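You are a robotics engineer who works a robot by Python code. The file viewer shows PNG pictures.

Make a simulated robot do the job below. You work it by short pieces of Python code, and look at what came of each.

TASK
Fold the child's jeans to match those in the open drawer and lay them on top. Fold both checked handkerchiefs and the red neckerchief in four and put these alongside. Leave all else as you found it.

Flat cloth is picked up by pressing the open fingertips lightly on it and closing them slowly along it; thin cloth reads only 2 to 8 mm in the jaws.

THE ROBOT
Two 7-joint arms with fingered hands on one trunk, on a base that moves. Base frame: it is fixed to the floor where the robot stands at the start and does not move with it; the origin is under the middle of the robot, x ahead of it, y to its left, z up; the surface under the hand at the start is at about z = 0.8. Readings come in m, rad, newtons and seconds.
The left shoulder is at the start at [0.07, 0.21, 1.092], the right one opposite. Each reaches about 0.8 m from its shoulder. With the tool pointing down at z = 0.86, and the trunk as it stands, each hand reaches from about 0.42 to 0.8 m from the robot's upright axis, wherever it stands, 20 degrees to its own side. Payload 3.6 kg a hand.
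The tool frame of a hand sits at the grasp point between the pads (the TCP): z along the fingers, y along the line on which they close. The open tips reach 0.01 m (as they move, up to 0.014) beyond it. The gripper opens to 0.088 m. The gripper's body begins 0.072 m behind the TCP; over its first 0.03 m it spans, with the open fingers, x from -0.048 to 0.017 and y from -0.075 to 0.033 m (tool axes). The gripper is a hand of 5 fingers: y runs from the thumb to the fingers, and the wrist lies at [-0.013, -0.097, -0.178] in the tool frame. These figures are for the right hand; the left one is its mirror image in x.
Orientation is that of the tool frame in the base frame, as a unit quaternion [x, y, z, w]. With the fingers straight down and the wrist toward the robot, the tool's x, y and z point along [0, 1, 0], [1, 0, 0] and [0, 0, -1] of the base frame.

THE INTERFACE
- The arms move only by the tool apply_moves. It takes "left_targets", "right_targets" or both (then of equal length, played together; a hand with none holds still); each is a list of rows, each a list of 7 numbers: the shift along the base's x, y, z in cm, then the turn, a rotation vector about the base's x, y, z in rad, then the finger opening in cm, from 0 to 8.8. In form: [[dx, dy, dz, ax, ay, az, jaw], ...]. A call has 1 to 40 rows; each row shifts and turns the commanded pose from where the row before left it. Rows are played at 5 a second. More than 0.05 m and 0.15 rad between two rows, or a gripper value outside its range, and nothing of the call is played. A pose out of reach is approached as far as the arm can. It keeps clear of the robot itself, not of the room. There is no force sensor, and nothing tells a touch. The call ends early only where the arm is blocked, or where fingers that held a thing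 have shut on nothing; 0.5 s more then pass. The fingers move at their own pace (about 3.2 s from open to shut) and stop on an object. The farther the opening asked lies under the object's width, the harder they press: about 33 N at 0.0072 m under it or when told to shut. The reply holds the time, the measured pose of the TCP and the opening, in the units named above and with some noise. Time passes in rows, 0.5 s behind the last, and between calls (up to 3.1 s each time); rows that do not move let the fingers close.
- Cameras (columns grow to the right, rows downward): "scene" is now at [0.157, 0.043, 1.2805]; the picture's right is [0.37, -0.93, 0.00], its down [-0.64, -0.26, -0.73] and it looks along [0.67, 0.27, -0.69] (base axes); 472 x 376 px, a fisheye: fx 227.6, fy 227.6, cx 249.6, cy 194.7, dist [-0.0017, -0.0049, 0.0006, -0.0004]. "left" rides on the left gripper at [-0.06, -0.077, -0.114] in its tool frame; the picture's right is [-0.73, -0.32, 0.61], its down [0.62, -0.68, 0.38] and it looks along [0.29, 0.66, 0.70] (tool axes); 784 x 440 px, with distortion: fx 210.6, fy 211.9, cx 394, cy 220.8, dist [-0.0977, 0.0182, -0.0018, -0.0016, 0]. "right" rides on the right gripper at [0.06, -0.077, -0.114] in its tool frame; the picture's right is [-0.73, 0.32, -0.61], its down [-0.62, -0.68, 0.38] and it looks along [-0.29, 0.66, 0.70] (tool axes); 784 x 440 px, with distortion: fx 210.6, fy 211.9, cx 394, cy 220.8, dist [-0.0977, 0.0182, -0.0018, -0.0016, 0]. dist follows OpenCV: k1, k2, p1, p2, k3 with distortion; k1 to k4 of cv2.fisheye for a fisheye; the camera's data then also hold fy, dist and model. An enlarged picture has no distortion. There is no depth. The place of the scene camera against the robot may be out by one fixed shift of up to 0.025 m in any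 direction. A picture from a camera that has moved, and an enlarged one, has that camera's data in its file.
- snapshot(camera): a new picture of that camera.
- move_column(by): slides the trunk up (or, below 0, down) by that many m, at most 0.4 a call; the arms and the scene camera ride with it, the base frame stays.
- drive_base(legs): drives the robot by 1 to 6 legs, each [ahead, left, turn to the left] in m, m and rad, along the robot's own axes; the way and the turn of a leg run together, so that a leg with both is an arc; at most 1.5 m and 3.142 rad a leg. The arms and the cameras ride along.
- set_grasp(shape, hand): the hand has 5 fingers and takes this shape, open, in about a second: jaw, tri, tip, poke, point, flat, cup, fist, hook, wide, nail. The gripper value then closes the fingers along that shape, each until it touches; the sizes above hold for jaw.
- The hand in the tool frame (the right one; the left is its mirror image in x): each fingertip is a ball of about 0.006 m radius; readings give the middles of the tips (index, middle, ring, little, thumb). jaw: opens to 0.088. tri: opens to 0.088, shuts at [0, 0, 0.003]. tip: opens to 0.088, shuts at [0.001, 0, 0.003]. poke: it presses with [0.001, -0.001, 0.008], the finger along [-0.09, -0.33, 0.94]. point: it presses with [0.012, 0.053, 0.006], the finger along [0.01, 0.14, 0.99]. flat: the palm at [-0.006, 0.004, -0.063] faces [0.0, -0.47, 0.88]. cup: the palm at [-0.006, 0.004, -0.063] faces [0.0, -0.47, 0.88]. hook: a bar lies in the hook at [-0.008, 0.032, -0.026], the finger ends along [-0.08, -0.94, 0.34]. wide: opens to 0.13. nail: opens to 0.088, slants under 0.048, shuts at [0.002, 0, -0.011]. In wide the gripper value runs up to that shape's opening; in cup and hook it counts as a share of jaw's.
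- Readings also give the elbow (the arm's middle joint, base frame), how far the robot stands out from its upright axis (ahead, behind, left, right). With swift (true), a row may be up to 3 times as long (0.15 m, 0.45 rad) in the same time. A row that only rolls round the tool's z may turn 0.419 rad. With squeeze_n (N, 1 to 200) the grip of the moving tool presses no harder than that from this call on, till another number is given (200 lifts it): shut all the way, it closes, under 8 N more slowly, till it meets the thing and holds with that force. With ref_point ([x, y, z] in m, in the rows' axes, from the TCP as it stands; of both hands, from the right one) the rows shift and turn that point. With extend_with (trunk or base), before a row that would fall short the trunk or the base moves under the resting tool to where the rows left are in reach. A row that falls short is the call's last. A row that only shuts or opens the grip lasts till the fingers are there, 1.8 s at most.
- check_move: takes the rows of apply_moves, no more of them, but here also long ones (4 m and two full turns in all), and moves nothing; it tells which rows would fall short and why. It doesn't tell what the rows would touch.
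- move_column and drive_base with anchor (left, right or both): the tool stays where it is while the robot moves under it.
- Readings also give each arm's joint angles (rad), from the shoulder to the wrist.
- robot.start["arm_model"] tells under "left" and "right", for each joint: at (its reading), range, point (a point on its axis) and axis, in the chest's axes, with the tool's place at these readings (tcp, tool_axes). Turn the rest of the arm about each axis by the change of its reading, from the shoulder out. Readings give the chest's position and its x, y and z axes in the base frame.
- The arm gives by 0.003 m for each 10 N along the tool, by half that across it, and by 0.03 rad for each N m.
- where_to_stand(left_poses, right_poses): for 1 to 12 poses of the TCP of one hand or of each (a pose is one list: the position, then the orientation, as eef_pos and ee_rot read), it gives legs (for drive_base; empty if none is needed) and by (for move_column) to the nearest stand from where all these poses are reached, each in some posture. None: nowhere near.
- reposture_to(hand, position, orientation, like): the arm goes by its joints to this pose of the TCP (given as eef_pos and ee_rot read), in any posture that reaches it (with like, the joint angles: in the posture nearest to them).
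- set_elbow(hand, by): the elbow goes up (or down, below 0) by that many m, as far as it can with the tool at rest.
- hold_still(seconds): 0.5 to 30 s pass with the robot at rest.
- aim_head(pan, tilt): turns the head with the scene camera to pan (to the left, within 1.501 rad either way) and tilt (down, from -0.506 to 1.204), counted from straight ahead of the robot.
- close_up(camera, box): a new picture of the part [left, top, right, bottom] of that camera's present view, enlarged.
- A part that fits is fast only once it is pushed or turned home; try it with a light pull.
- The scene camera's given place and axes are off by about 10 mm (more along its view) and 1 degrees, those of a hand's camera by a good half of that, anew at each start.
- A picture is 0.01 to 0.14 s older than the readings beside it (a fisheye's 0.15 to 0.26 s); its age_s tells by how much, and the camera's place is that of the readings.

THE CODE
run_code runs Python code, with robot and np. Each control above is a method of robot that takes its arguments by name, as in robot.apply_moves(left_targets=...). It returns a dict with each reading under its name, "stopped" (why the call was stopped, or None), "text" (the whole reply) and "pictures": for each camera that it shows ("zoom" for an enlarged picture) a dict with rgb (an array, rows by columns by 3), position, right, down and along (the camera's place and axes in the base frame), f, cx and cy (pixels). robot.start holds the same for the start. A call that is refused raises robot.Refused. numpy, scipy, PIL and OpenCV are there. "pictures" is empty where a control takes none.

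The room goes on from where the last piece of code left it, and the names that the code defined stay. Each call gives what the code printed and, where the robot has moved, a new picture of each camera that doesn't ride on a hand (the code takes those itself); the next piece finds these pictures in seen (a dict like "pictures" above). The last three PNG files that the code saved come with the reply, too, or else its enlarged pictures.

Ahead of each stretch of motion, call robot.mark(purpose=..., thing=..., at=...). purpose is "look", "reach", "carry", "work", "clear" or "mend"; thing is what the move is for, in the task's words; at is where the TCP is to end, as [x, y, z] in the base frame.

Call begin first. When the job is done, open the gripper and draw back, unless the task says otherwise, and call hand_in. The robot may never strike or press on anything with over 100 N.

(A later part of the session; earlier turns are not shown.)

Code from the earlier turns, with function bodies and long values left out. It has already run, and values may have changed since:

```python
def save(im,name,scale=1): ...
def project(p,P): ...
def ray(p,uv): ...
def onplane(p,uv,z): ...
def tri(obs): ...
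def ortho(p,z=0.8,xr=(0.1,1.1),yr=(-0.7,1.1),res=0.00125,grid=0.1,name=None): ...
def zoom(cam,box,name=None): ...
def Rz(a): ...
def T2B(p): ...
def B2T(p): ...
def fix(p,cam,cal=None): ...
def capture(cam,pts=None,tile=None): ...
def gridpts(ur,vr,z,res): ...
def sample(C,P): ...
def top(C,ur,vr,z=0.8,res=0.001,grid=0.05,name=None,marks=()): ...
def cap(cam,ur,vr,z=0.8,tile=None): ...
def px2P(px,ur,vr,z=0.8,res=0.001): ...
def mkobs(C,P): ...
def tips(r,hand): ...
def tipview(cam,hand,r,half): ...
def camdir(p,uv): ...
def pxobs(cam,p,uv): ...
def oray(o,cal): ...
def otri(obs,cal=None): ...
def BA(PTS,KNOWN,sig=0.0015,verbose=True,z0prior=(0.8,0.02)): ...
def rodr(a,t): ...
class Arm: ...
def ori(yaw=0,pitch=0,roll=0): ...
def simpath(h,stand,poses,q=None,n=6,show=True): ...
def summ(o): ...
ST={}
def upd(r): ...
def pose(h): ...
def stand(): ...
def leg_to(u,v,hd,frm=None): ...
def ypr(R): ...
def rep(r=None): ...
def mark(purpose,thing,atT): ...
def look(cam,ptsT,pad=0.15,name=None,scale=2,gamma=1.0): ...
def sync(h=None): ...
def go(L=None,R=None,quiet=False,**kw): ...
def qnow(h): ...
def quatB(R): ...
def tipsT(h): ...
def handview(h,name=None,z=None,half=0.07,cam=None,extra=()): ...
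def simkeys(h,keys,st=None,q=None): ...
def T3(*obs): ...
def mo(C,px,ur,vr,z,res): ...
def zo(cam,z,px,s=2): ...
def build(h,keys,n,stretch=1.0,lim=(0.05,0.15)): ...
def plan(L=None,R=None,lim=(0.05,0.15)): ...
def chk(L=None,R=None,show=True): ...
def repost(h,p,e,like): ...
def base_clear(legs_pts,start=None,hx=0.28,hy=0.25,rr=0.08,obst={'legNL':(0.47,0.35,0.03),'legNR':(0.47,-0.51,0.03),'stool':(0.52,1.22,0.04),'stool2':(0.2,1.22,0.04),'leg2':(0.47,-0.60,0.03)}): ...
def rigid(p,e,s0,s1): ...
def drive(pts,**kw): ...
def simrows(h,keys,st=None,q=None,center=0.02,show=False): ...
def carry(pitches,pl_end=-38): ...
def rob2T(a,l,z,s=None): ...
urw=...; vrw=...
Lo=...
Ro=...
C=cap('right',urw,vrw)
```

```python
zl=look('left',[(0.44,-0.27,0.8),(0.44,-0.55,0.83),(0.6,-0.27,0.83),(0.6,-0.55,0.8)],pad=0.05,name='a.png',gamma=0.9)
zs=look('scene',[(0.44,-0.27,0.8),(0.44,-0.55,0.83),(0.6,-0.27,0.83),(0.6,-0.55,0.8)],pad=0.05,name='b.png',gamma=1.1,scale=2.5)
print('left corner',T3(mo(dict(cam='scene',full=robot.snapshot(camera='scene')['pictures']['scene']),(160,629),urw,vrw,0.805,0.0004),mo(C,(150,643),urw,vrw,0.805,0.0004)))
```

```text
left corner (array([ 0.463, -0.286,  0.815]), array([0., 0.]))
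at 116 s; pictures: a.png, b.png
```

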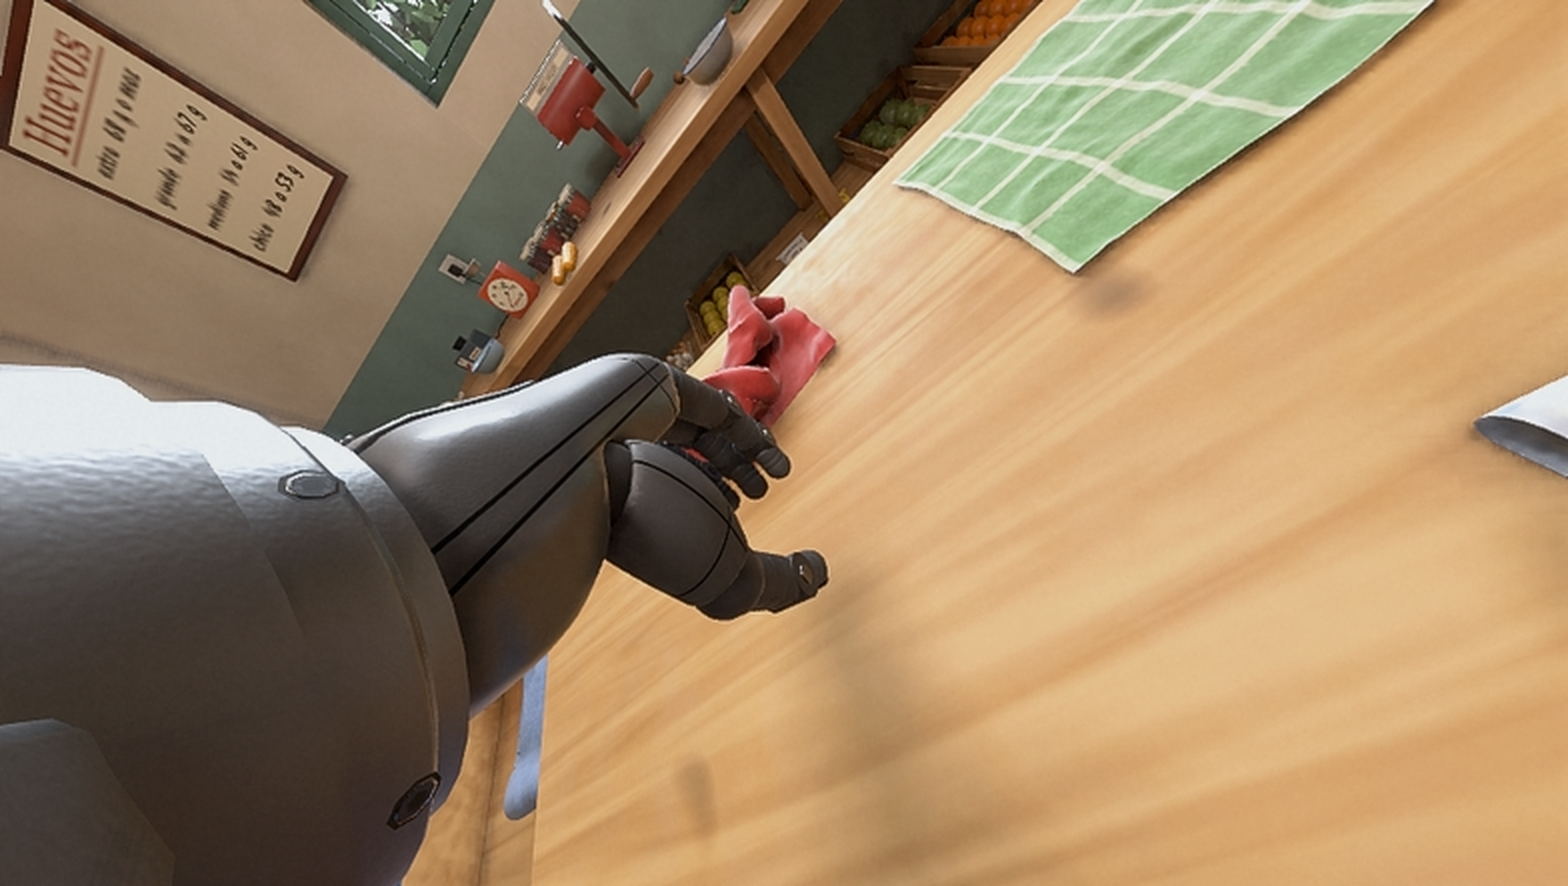

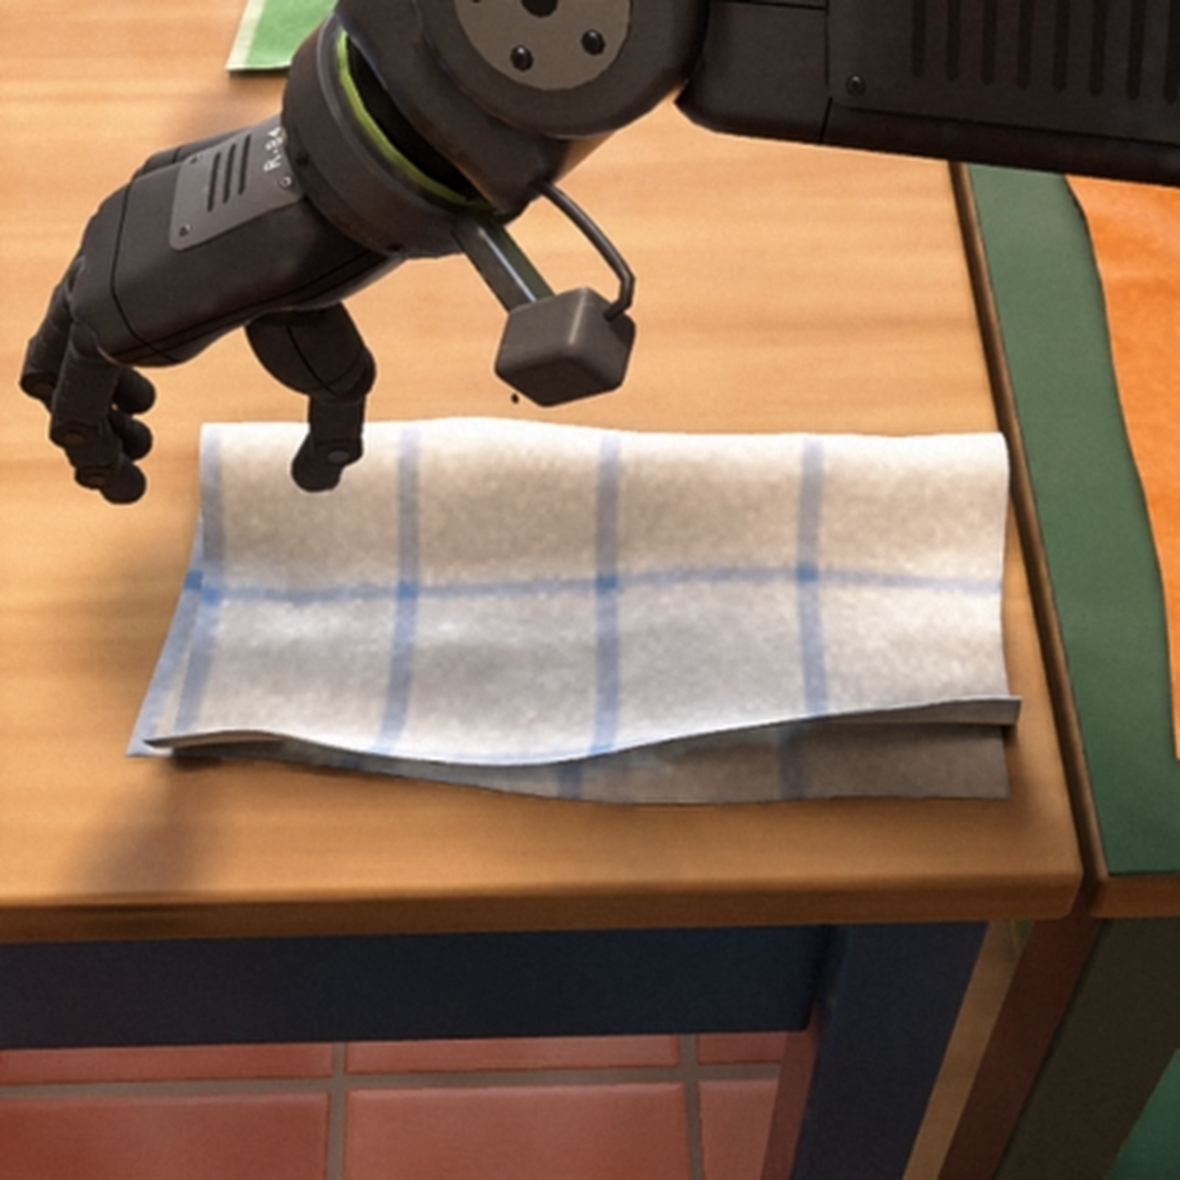

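```python
mark('work',"white checked handkerchief",(0.506,-0.501,0.824))
Rd=[(3,(0.516,-0.311,0.824),(88,-1),0.04),(2,(0.516,-0.311,0.8078),(88,-2))]
Rc=[(10,(0.516,-0.329,0.8078),(88,0),0.0),(2,None,None,0.0),(3,(0.515,-0.337,0.838),None)]
Rf=[(3,(0.513,-0.372,0.872),(88,8)),(3,(0.510,-0.43,0.884),(88,20)),(3,(0.508,-0.48,0.856),(88,30)),(3,(0.506,-0.501,0.826),(88,35))]
simrows('right',Rd+Rc+Rf)
if chk(None,Rd+Rc+Rf):
    r=go(None,Rd)
    r=go(None,Rc)
    hr=handview('right','a.png',half=0.07)
    zs=look('scene',[(0.44,-0.27,0.8),(0.44,-0.45,0.83),(0.6,-0.27,0.86),(0.6,-0.45,0.8)],pad=0.05,name='b.png',gamma=0.9,scale=2.5)
    zl=look('left',[(0.44,-0.27,0.8),(0.5,-0.35,0.86),(0.62,-0.27,0.83),(0.62,-0.4,0.8)],pad=0.05,name='c.png',gamma=0.9,scale=1.5)
```

```text
right err 0.000 margin 0.48 j6 q6 -0.93..-0.72 q2max 0.76 elbow zmin 1.00 end [ 0.71  0.73 -1.08  1.39  2.35 -0.93 -1.64] [ 0.26 -0.81  1.  ]
check (32 rows): every row is in reach
right dev mm [-1.5  0.1  3. ] deg [ 0.2 -0.1  0. ]
left [ 0.639  -0.0802  0.9488] [ 0.1  0.3 -0.1] w 0.0354 q [ 1.4   1.06 -1.5   1.58  1.11 -0.95  0.66] elbow [0.27 0.05 1.15]
right [ 0.5145 -0.3109  0.8108] [88.  -1.8 -0.1] w 0.0385 q [ 1.3   0.17 -1.78  1.29  1.69 -0.7  -0.55] elbow [ 0.39 -0.65  1.09]
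stand [ 0.027 -0.415 -0.115  1.178] t 117.7
right dev mm [-1.6 -0.5  0. ] deg [ 0.2  0.1 -0.2]
left [ 0.6398 -0.08    0.9482] [ 0.1  0.2 -0.1] w 0.0354 q [ 1.4   1.06 -1.5   1.58  1.11 -0.95  0.66] elbow [0.27 0.05 1.15]
right [ 0.5134 -0.3375  0.838 ] [87.8  0.2  0.1] w 0.0023 q [ 1.34  0.28 -1.77  1.43  1.71 -0.69 -0.54] elbow [ 0.39 -0.68  1.1 ]
stand [ 0.027 -0.415 -0.115  1.178] t 121.7
at 122 s; pictures: scene, a.png, b.png, c.png
```

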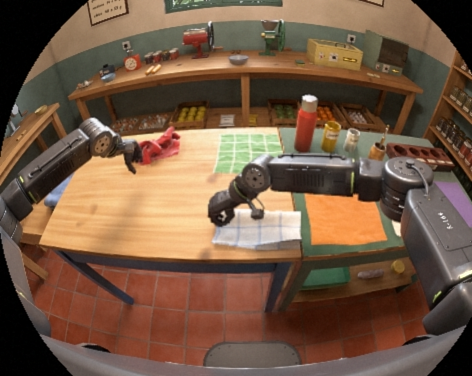

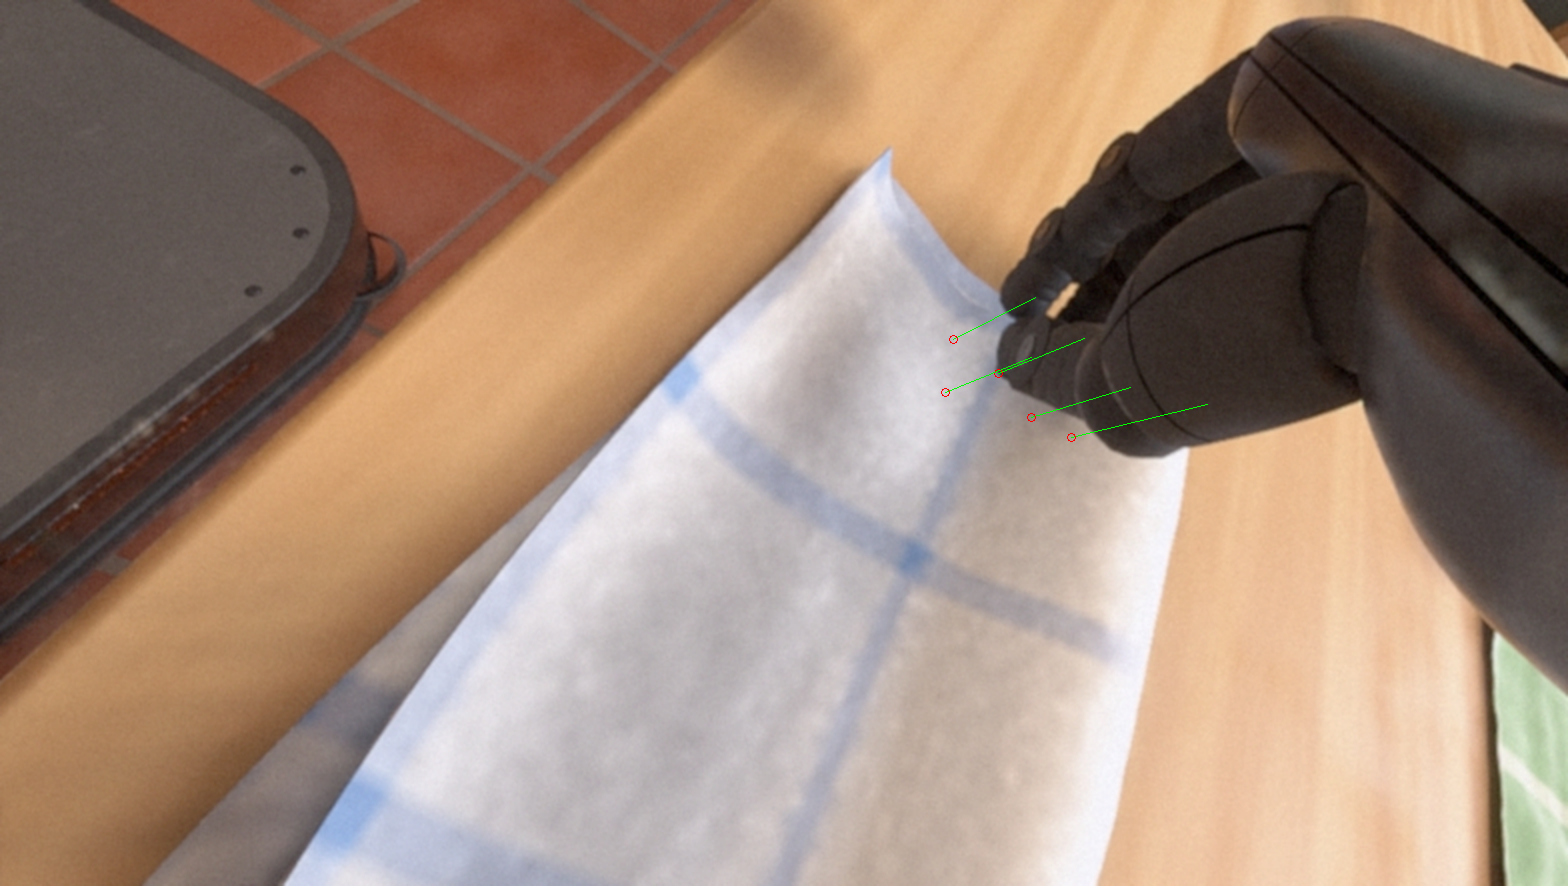

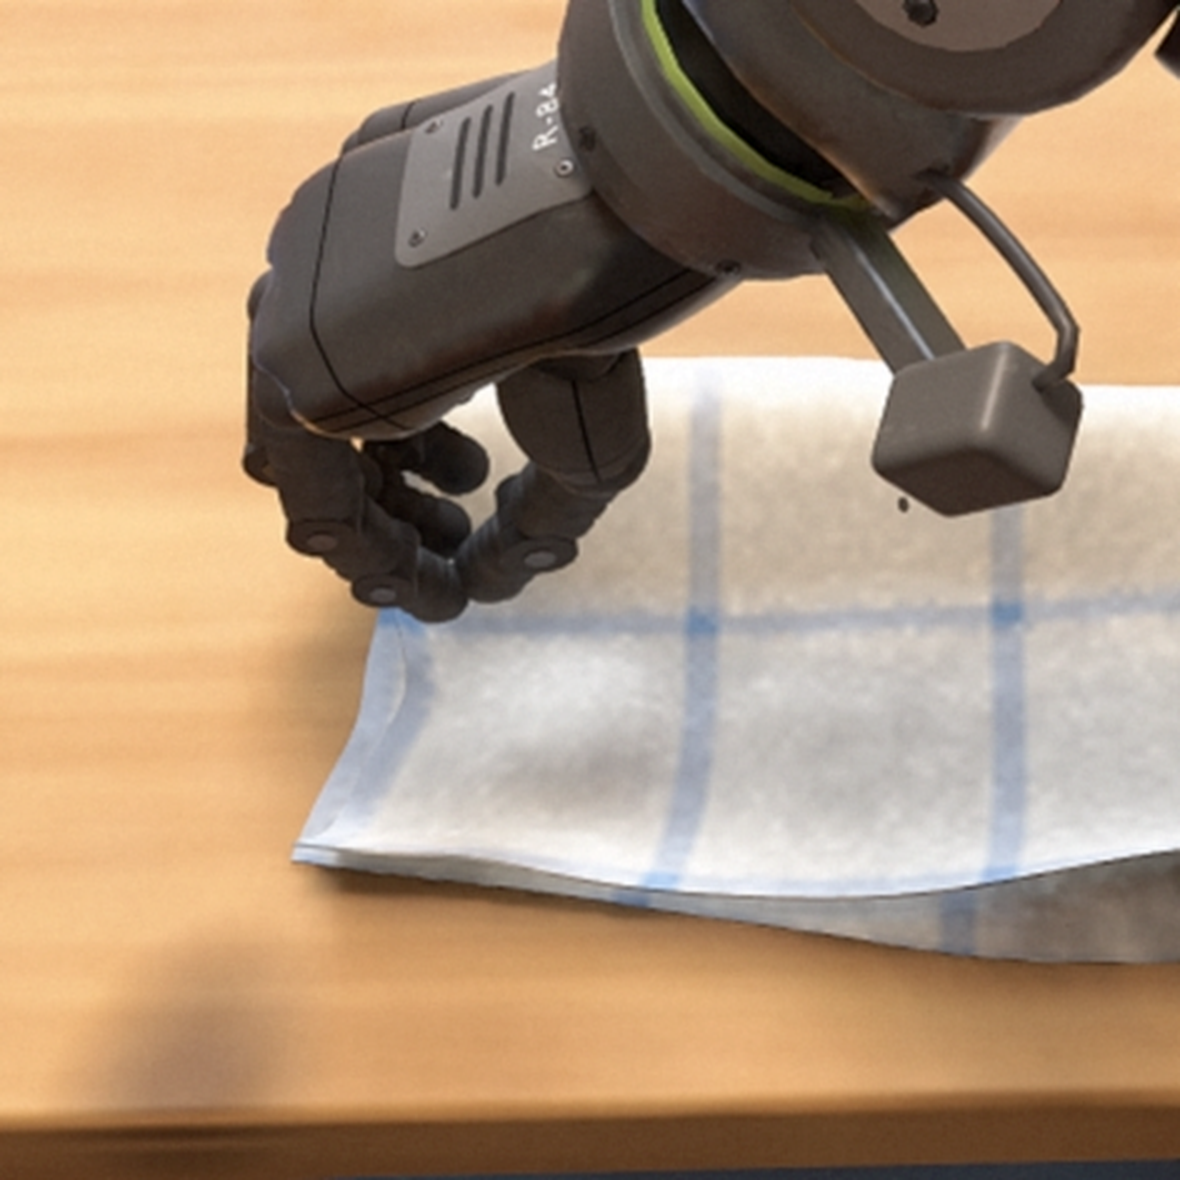

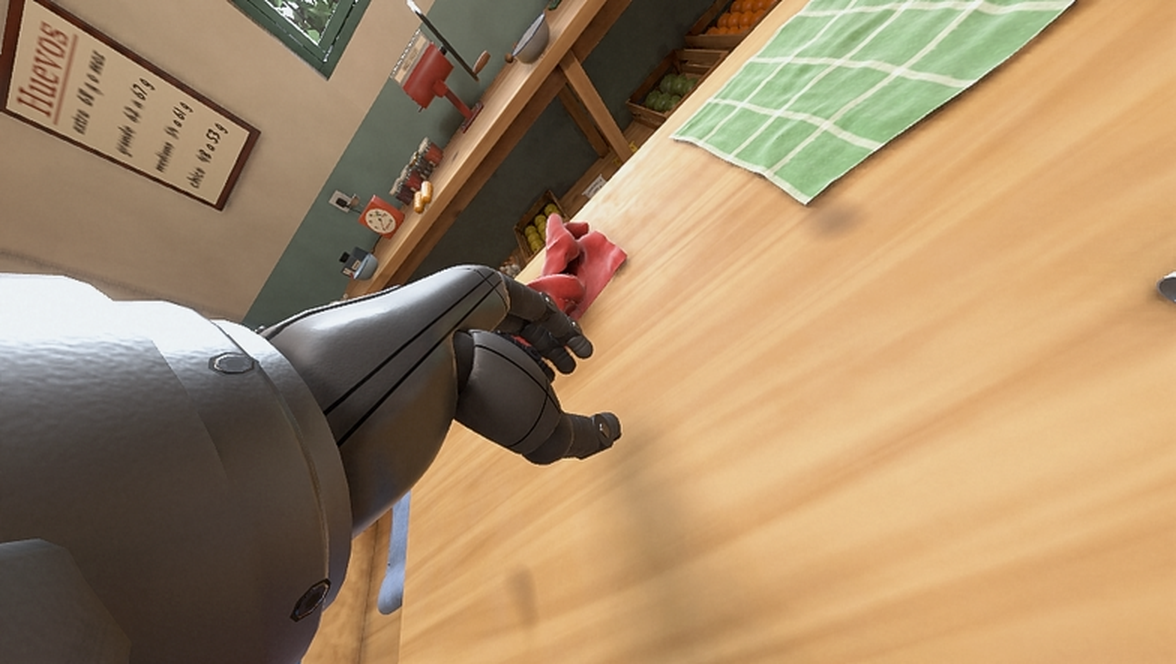

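```python
C=cap('scene',urw,vrw,tile=(70,70)); top(C,urw,vrw,z=0.804,res=0.0004,grid=0.02,name='c.png')
C=cap('right',urw,vrw); top(C,urw,vrw,z=0.804,res=0.0004,grid=0.02,name='b.png',marks=tipsT('right'))
print(ST['right_fingertips'])
```

```text
[[0.0052, 0.0071, 0.0027], [-0.0095, 0.0068, 0.0031], [-0.0227, 0.0024, 0.0006], [-0.0356, 0.0042, -0.0094], [0.0007, -0.0051, 0.0021]]
at 122 s; pictures: c.png, b.png
```

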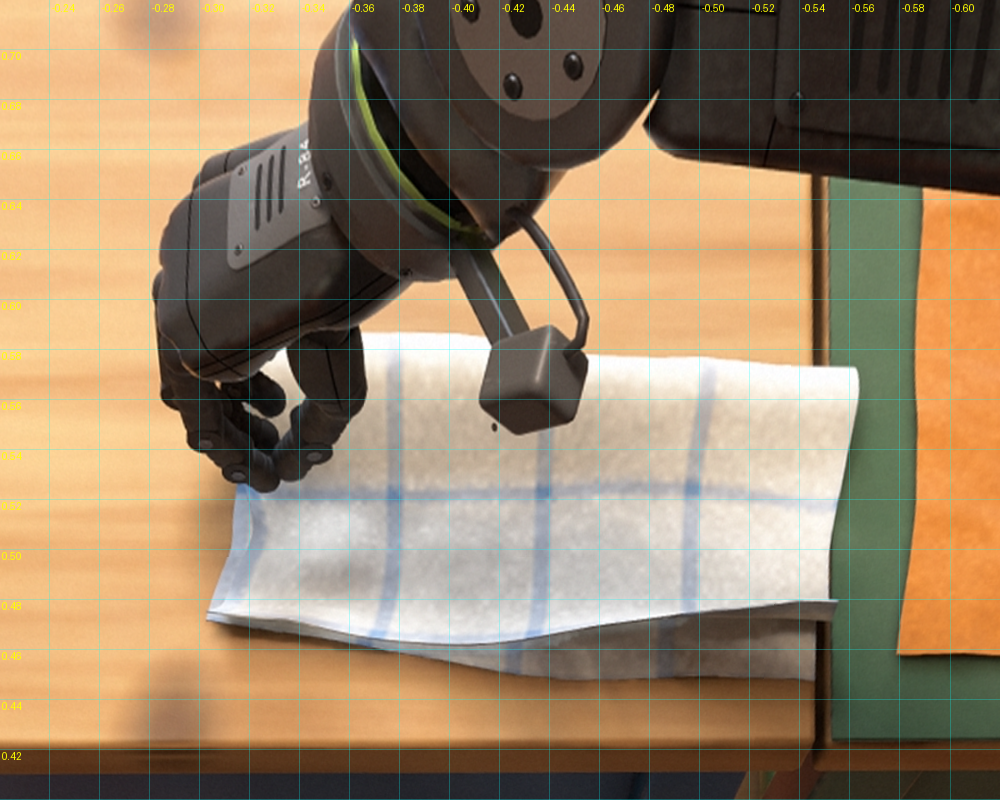

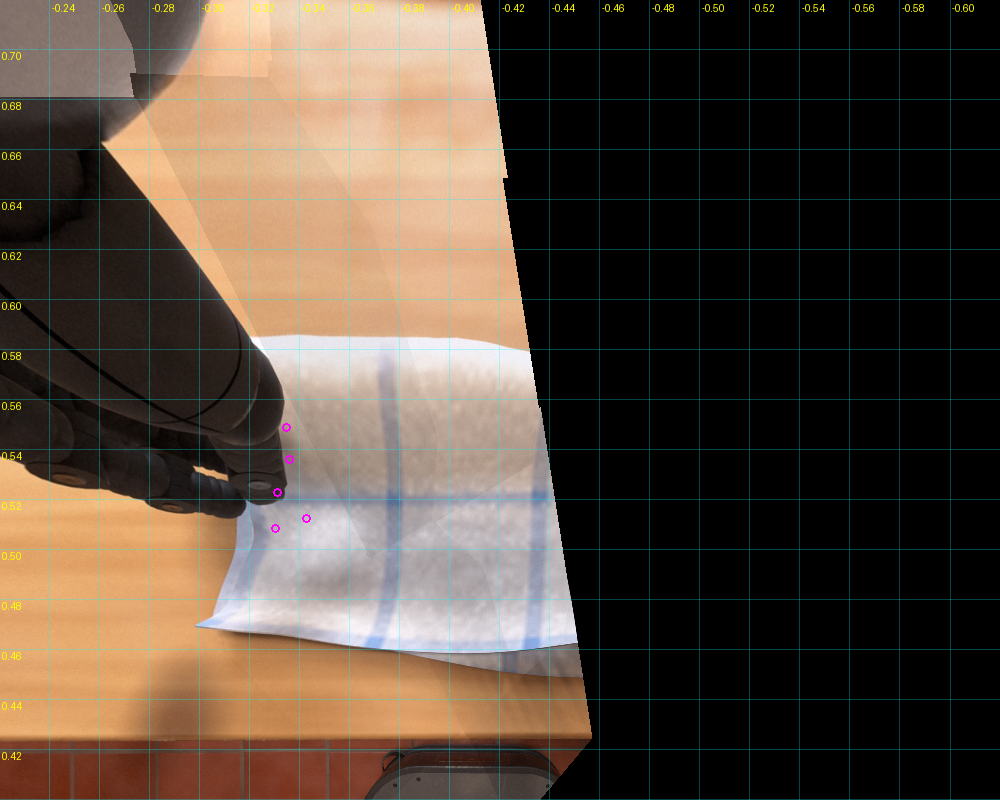

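```python
mark('mend',"white checked handkerchief",(0.518,-0.341,0.808))
Rd=[(8,(0.518,-0.341,0.820),(88,1.5),0.045),(2,(0.518,-0.341,0.8066),(88,1.5))]
r=go(None,Rd); print(tipsT('right').round(4))
hr=handview('right','a.png',half=0.05)
zs=look('scene',[(0.48,-0.29,0.8),(0.48,-0.39,0.8),(0.56,-0.29,0.83),(0.56,-0.39,0.8)],pad=0.05,name='b.png',gamma=0.9,scale=2)
```

```text
right dev mm [-1.5 -0.1  3.9] deg [-0.4 -0.  -0.2]
left [ 0.6386 -0.0803  0.949 ] [ 0.1  0.3 -0.1] w 0.0354 q [ 1.4   1.06 -1.5   1.58  1.11 -0.95  0.66] elbow [0.27 0.05 1.15]
right [ 0.5165 -0.3411  0.8105] [87.8  1.2 -0.1] w 0.0442 q [ 1.27  0.28 -1.75  1.36  1.72 -0.67 -0.63] elbow [ 0.38 -0.68  1.08]
stand [ 0.027 -0.415 -0.115  1.178] t 124.2
[[ 0.5134 -0.3119  0.8075]
 [ 0.5271 -0.3138  0.8081]
 [ 0.5408 -0.3138  0.8106]
 [ 0.5525 -0.3124  0.8211]
 [ 0.5149 -0.3713  0.8083]]
at 124 s; pictures: scene, a.png, b.png
```

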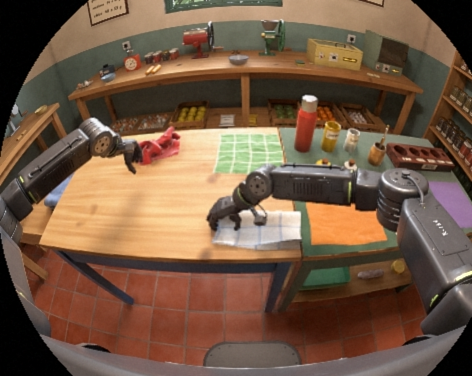

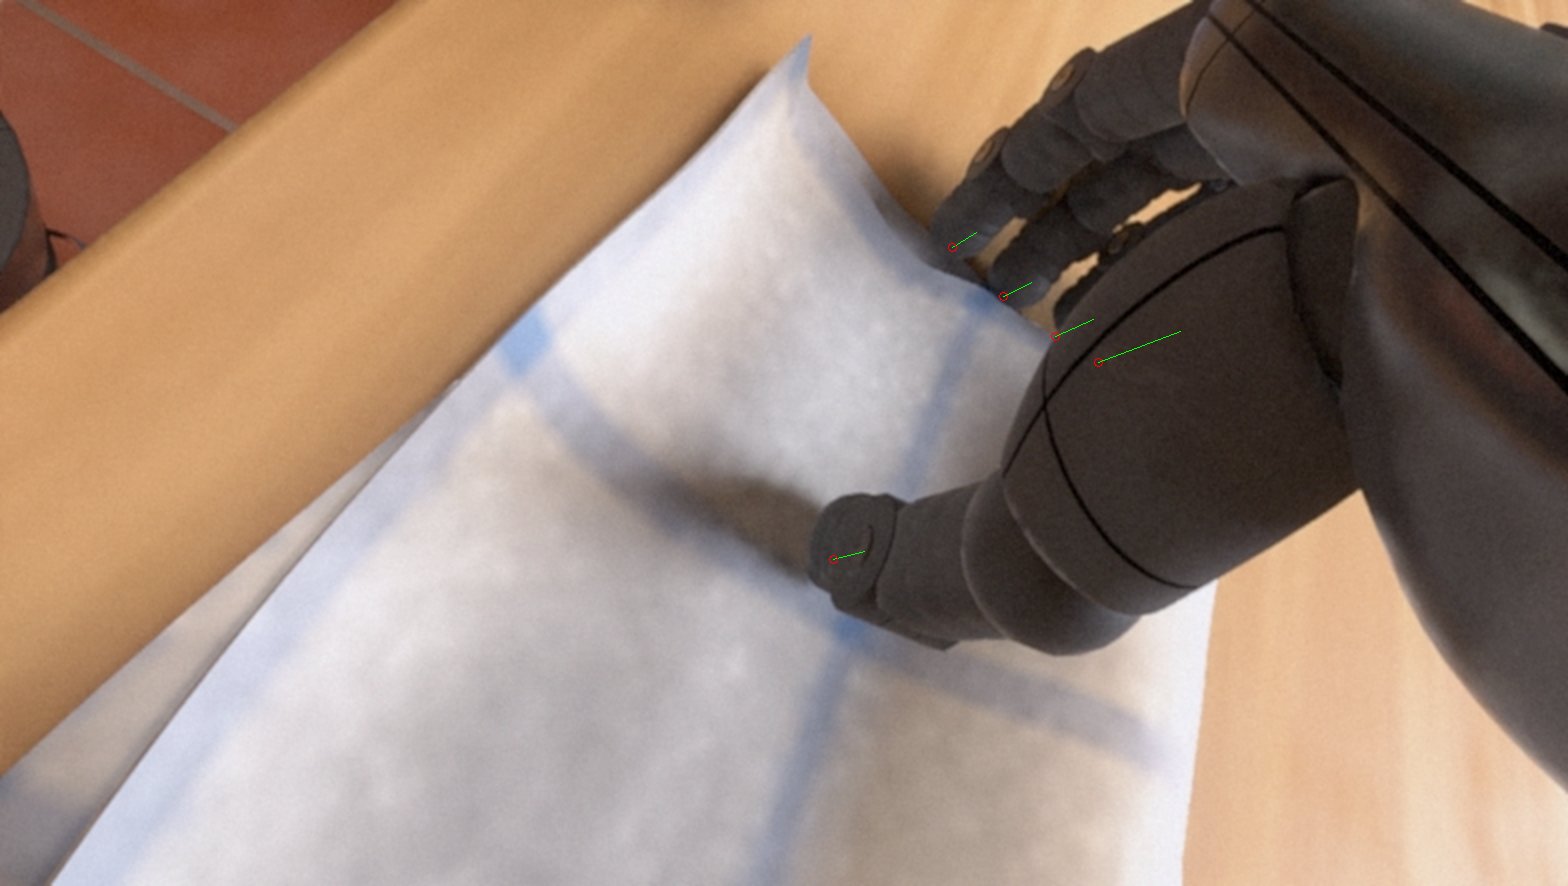

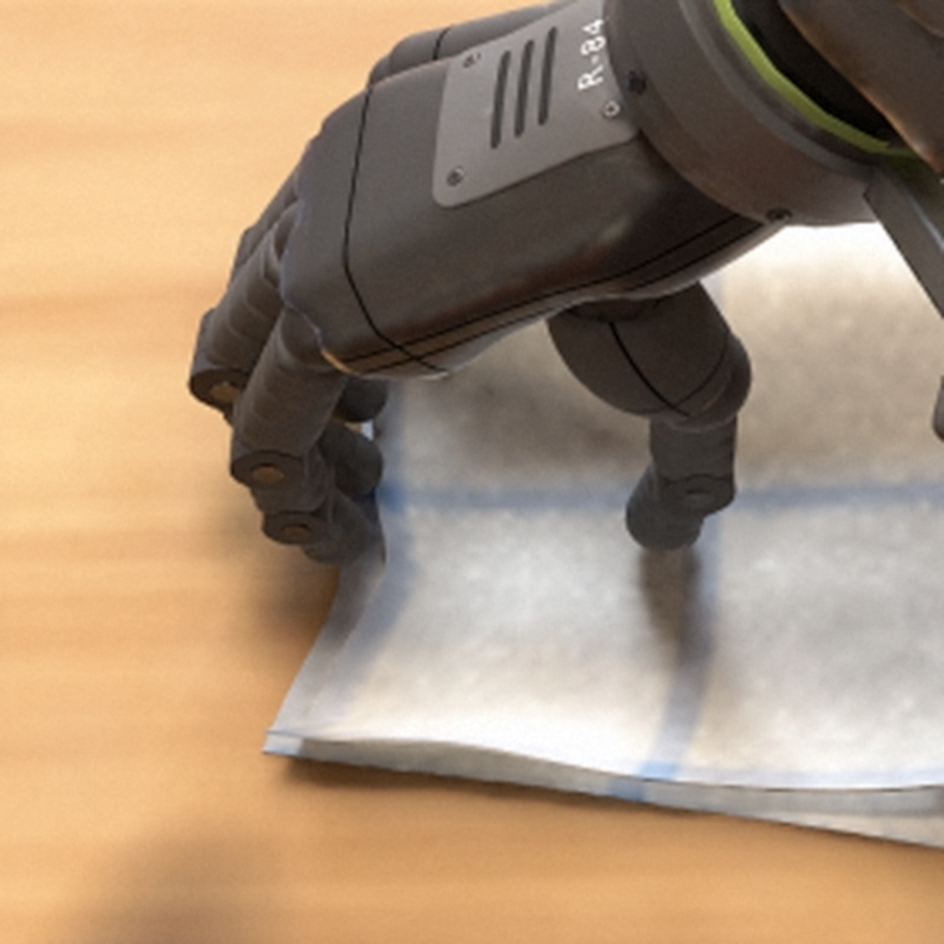

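```python
Rc=[(1,None,(88,2.8),0.045),(11,(0.518,-0.341,0.8066),(88,6),0.0),(2,None,None,0.0),(3,(0.517,-0.341,0.835),(88,4))]
r=go(None,Rc); print(ST['right_fingertips'])
hr=handview('right','a.png',half=0.07)
zs=look('scene',[(0.44,-0.27,0.8),(0.44,-0.45,0.83),(0.6,-0.27,0.86),(0.6,-0.45,0.8)],pad=0.05,name='b.png',gamma=0.9,scale=2.5)
```

```text
right dev mm [-1.3 -0.7  0.1] deg [ 0. -0.  0.]
left [ 0.6395 -0.0806  0.9485] [ 0.1  0.2 -0.1] w 0.0354 q [ 1.4   1.06 -1.5   1.58  1.11 -0.95  0.66] elbow [0.27 0.05 1.15]
right [ 0.5157 -0.3417  0.8351] [88.   4.1 -0. ] w 0.0104 q [ 1.3   0.33 -1.73  1.43  1.75 -0.66 -0.63] elbow [ 0.38 -0.7   1.09]
stand [ 0.027 -0.415 -0.115  1.178] t 128.0
[[0.0047, 0.0077, 0.0017], [-0.0088, 0.0092, 0.002], [-0.0238, 0.0063, 0.0005], [-0.0356, 0.0074, -0.0113], [0.0009, -0.003, -0.0003]]
at 128 s; pictures: scene, a.png, b.png
```

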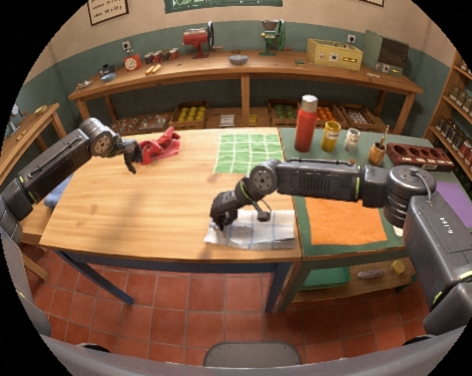

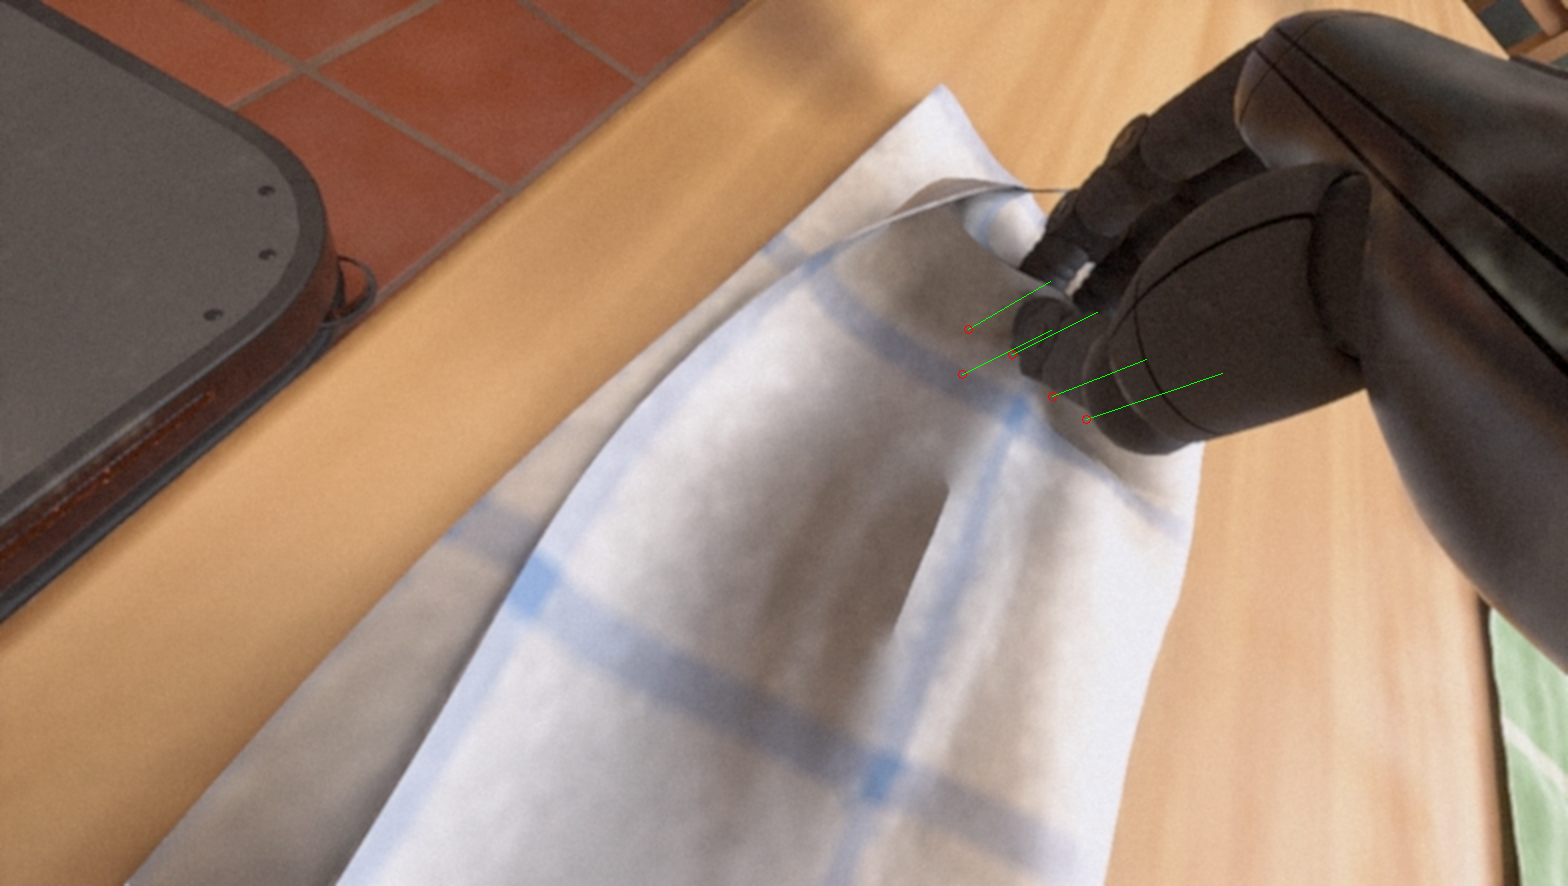

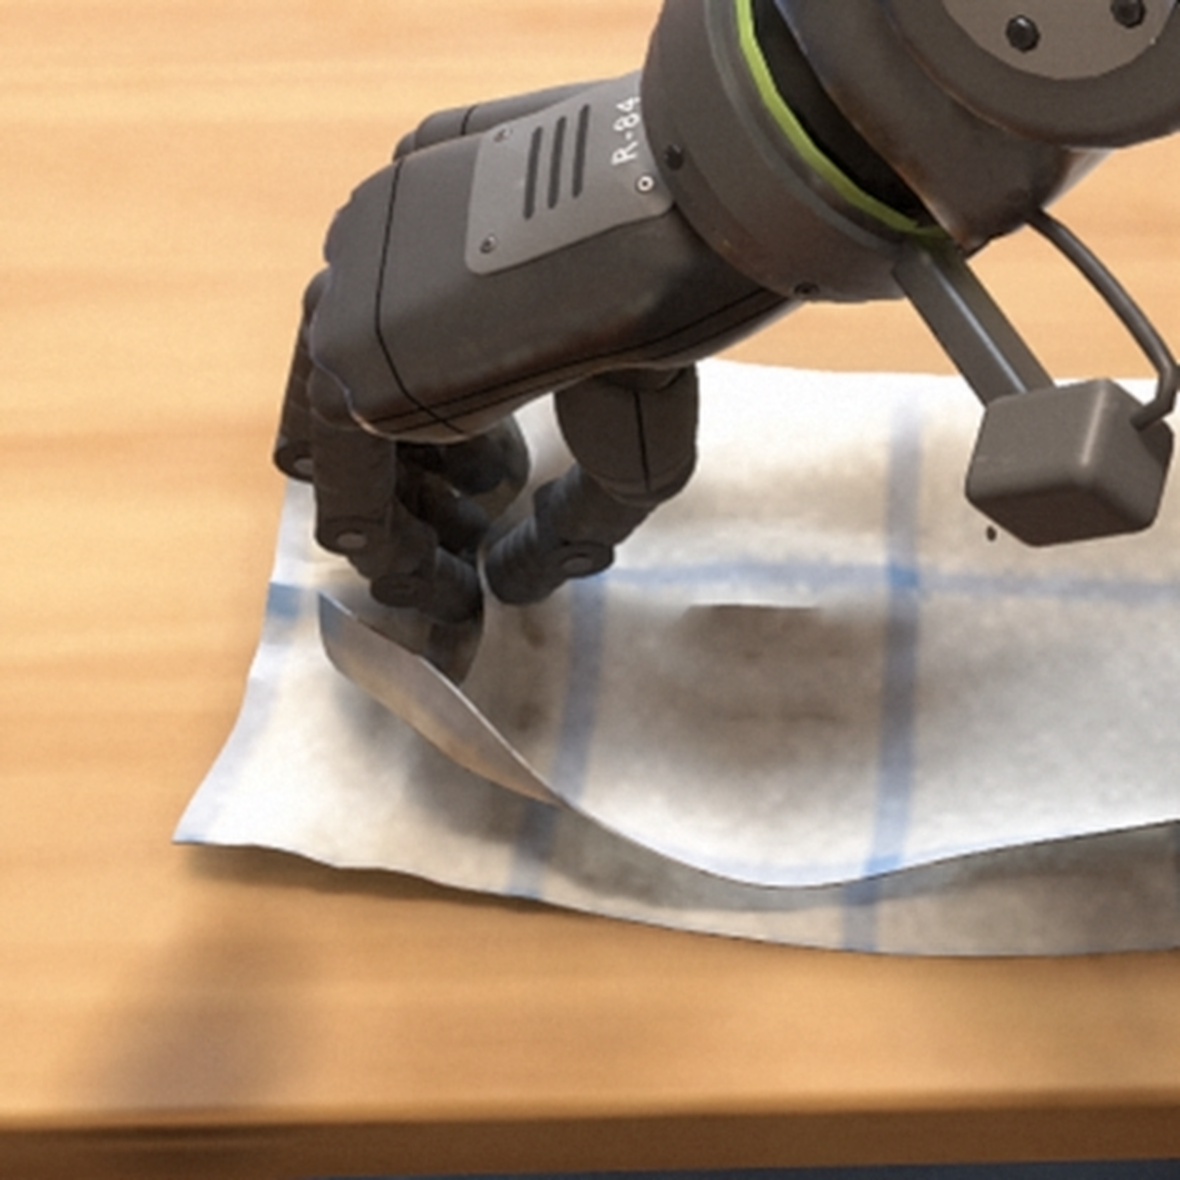

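```python
mark('mend',"white checked handkerchief",(0.518,-0.325,0.808))
Rd=[(3,(0.518,-0.326,0.8155),(88,0.5),0.0),(8,(0.518,-0.3245,0.8150),None,0.045),(2,(0.518,-0.3245,0.8055),None)]
r=go(None,Rd); print(tipsT('right').round(4))
zs=look('scene',[(0.46,-0.27,0.8),(0.46,-0.39,0.8),(0.58,-0.27,0.83),(0.58,-0.39,0.8)],pad=0.05,name='b.png',gamma=0.9,scale=2)
hr=handview('right','a.png',half=0.06)
```

```text
right dev mm [-1.  -0.1  4.7] deg [-0.1 -0.2 -0.1]
left [ 0.6388 -0.0807  0.9486] [ 0.1  0.2 -0.1] w 0.0354 q [ 1.4   1.06 -1.5   1.58  1.11 -0.95  0.66] elbow [0.27 0.05 1.15]
right [ 0.517  -0.3246  0.8102] [87.9  0.4 -0.2] w 0.0447 q [ 1.27  0.22 -1.76  1.32  1.71 -0.68 -0.61] elbow [ 0.38 -0.66  1.08]
stand [ 0.027 -0.415 -0.115  1.178] t 132.6
[[ 0.5131 -0.2968  0.8068]
 [ 0.5276 -0.2973  0.8076]
 [ 0.5412 -0.2973  0.8099]
 [ 0.5543 -0.2951  0.8209]
 [ 0.517  -0.3551  0.8087]]
at 133 s; pictures: scene, b.png, a.png
```

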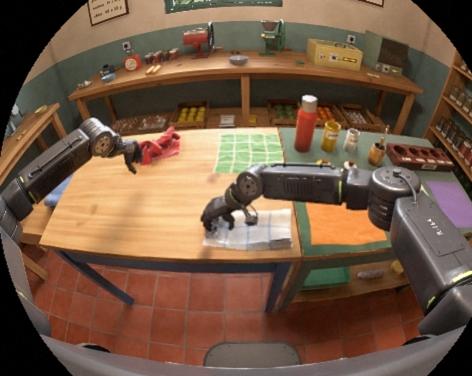

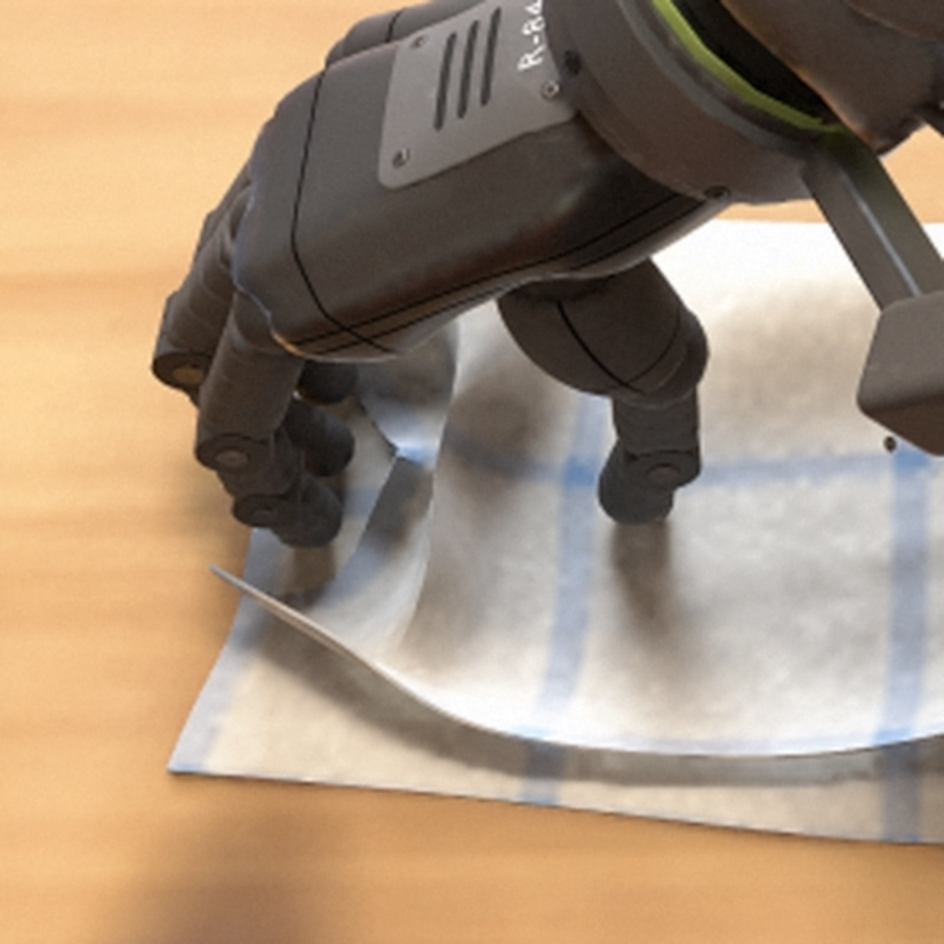

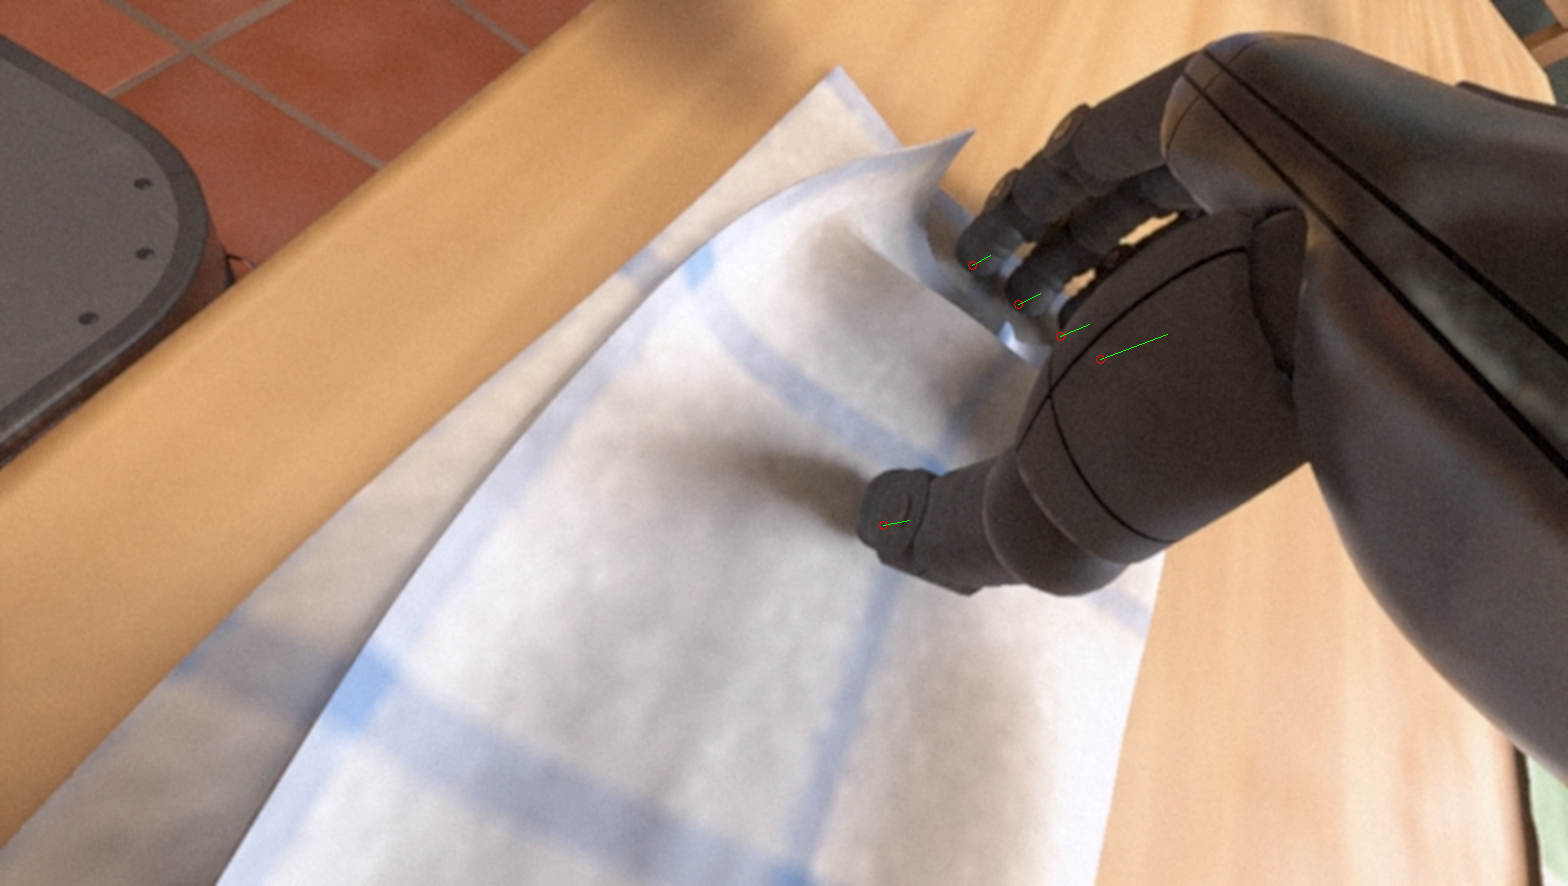

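```python
r=go(None,[(1,(0.518,-0.3245,0.8062),(88,1.3),0.045),(6,(0.518,-0.333,0.8062),(88,1.5),0.022)],squeeze_n=14); print(tipsT('right').round(4))
zs=look('scene',[(0.46,-0.27,0.8),(0.46,-0.39,0.8),(0.58,-0.27,0.83),(0.58,-0.39,0.8)],pad=0.05,name='b.png',gamma=0.9,scale=2)
hr=handview('right','a.png',half=0.06)
```

```text
right dev mm [-1.2  0.3  3.1] deg [ 0.1 -0.1 -0. ]
left [ 0.6391 -0.0804  0.9486] [ 0.1  0.2 -0.1] w 0.0354 q [ 1.4   1.06 -1.5   1.58  1.11 -0.95  0.66] elbow [0.27 0.05 1.15]
right [ 0.5168 -0.3327  0.8093] [88.   1.6 -0.1] w 0.0166 q [ 1.26  0.26 -1.74  1.34  1.72 -0.66 -0.64] elbow [ 0.38 -0.67  1.08]
stand [ 0.027 -0.415 -0.115  1.178] t 134.7
[[ 0.5123 -0.3203  0.8068]
 [ 0.5259 -0.3179  0.806 ]
 [ 0.5407 -0.3242  0.8106]
 [ 0.5522 -0.3226  0.8197]
 [ 0.5152 -0.3411  0.8082]]
at 135 s; pictures: scene, b.png, a.png
```

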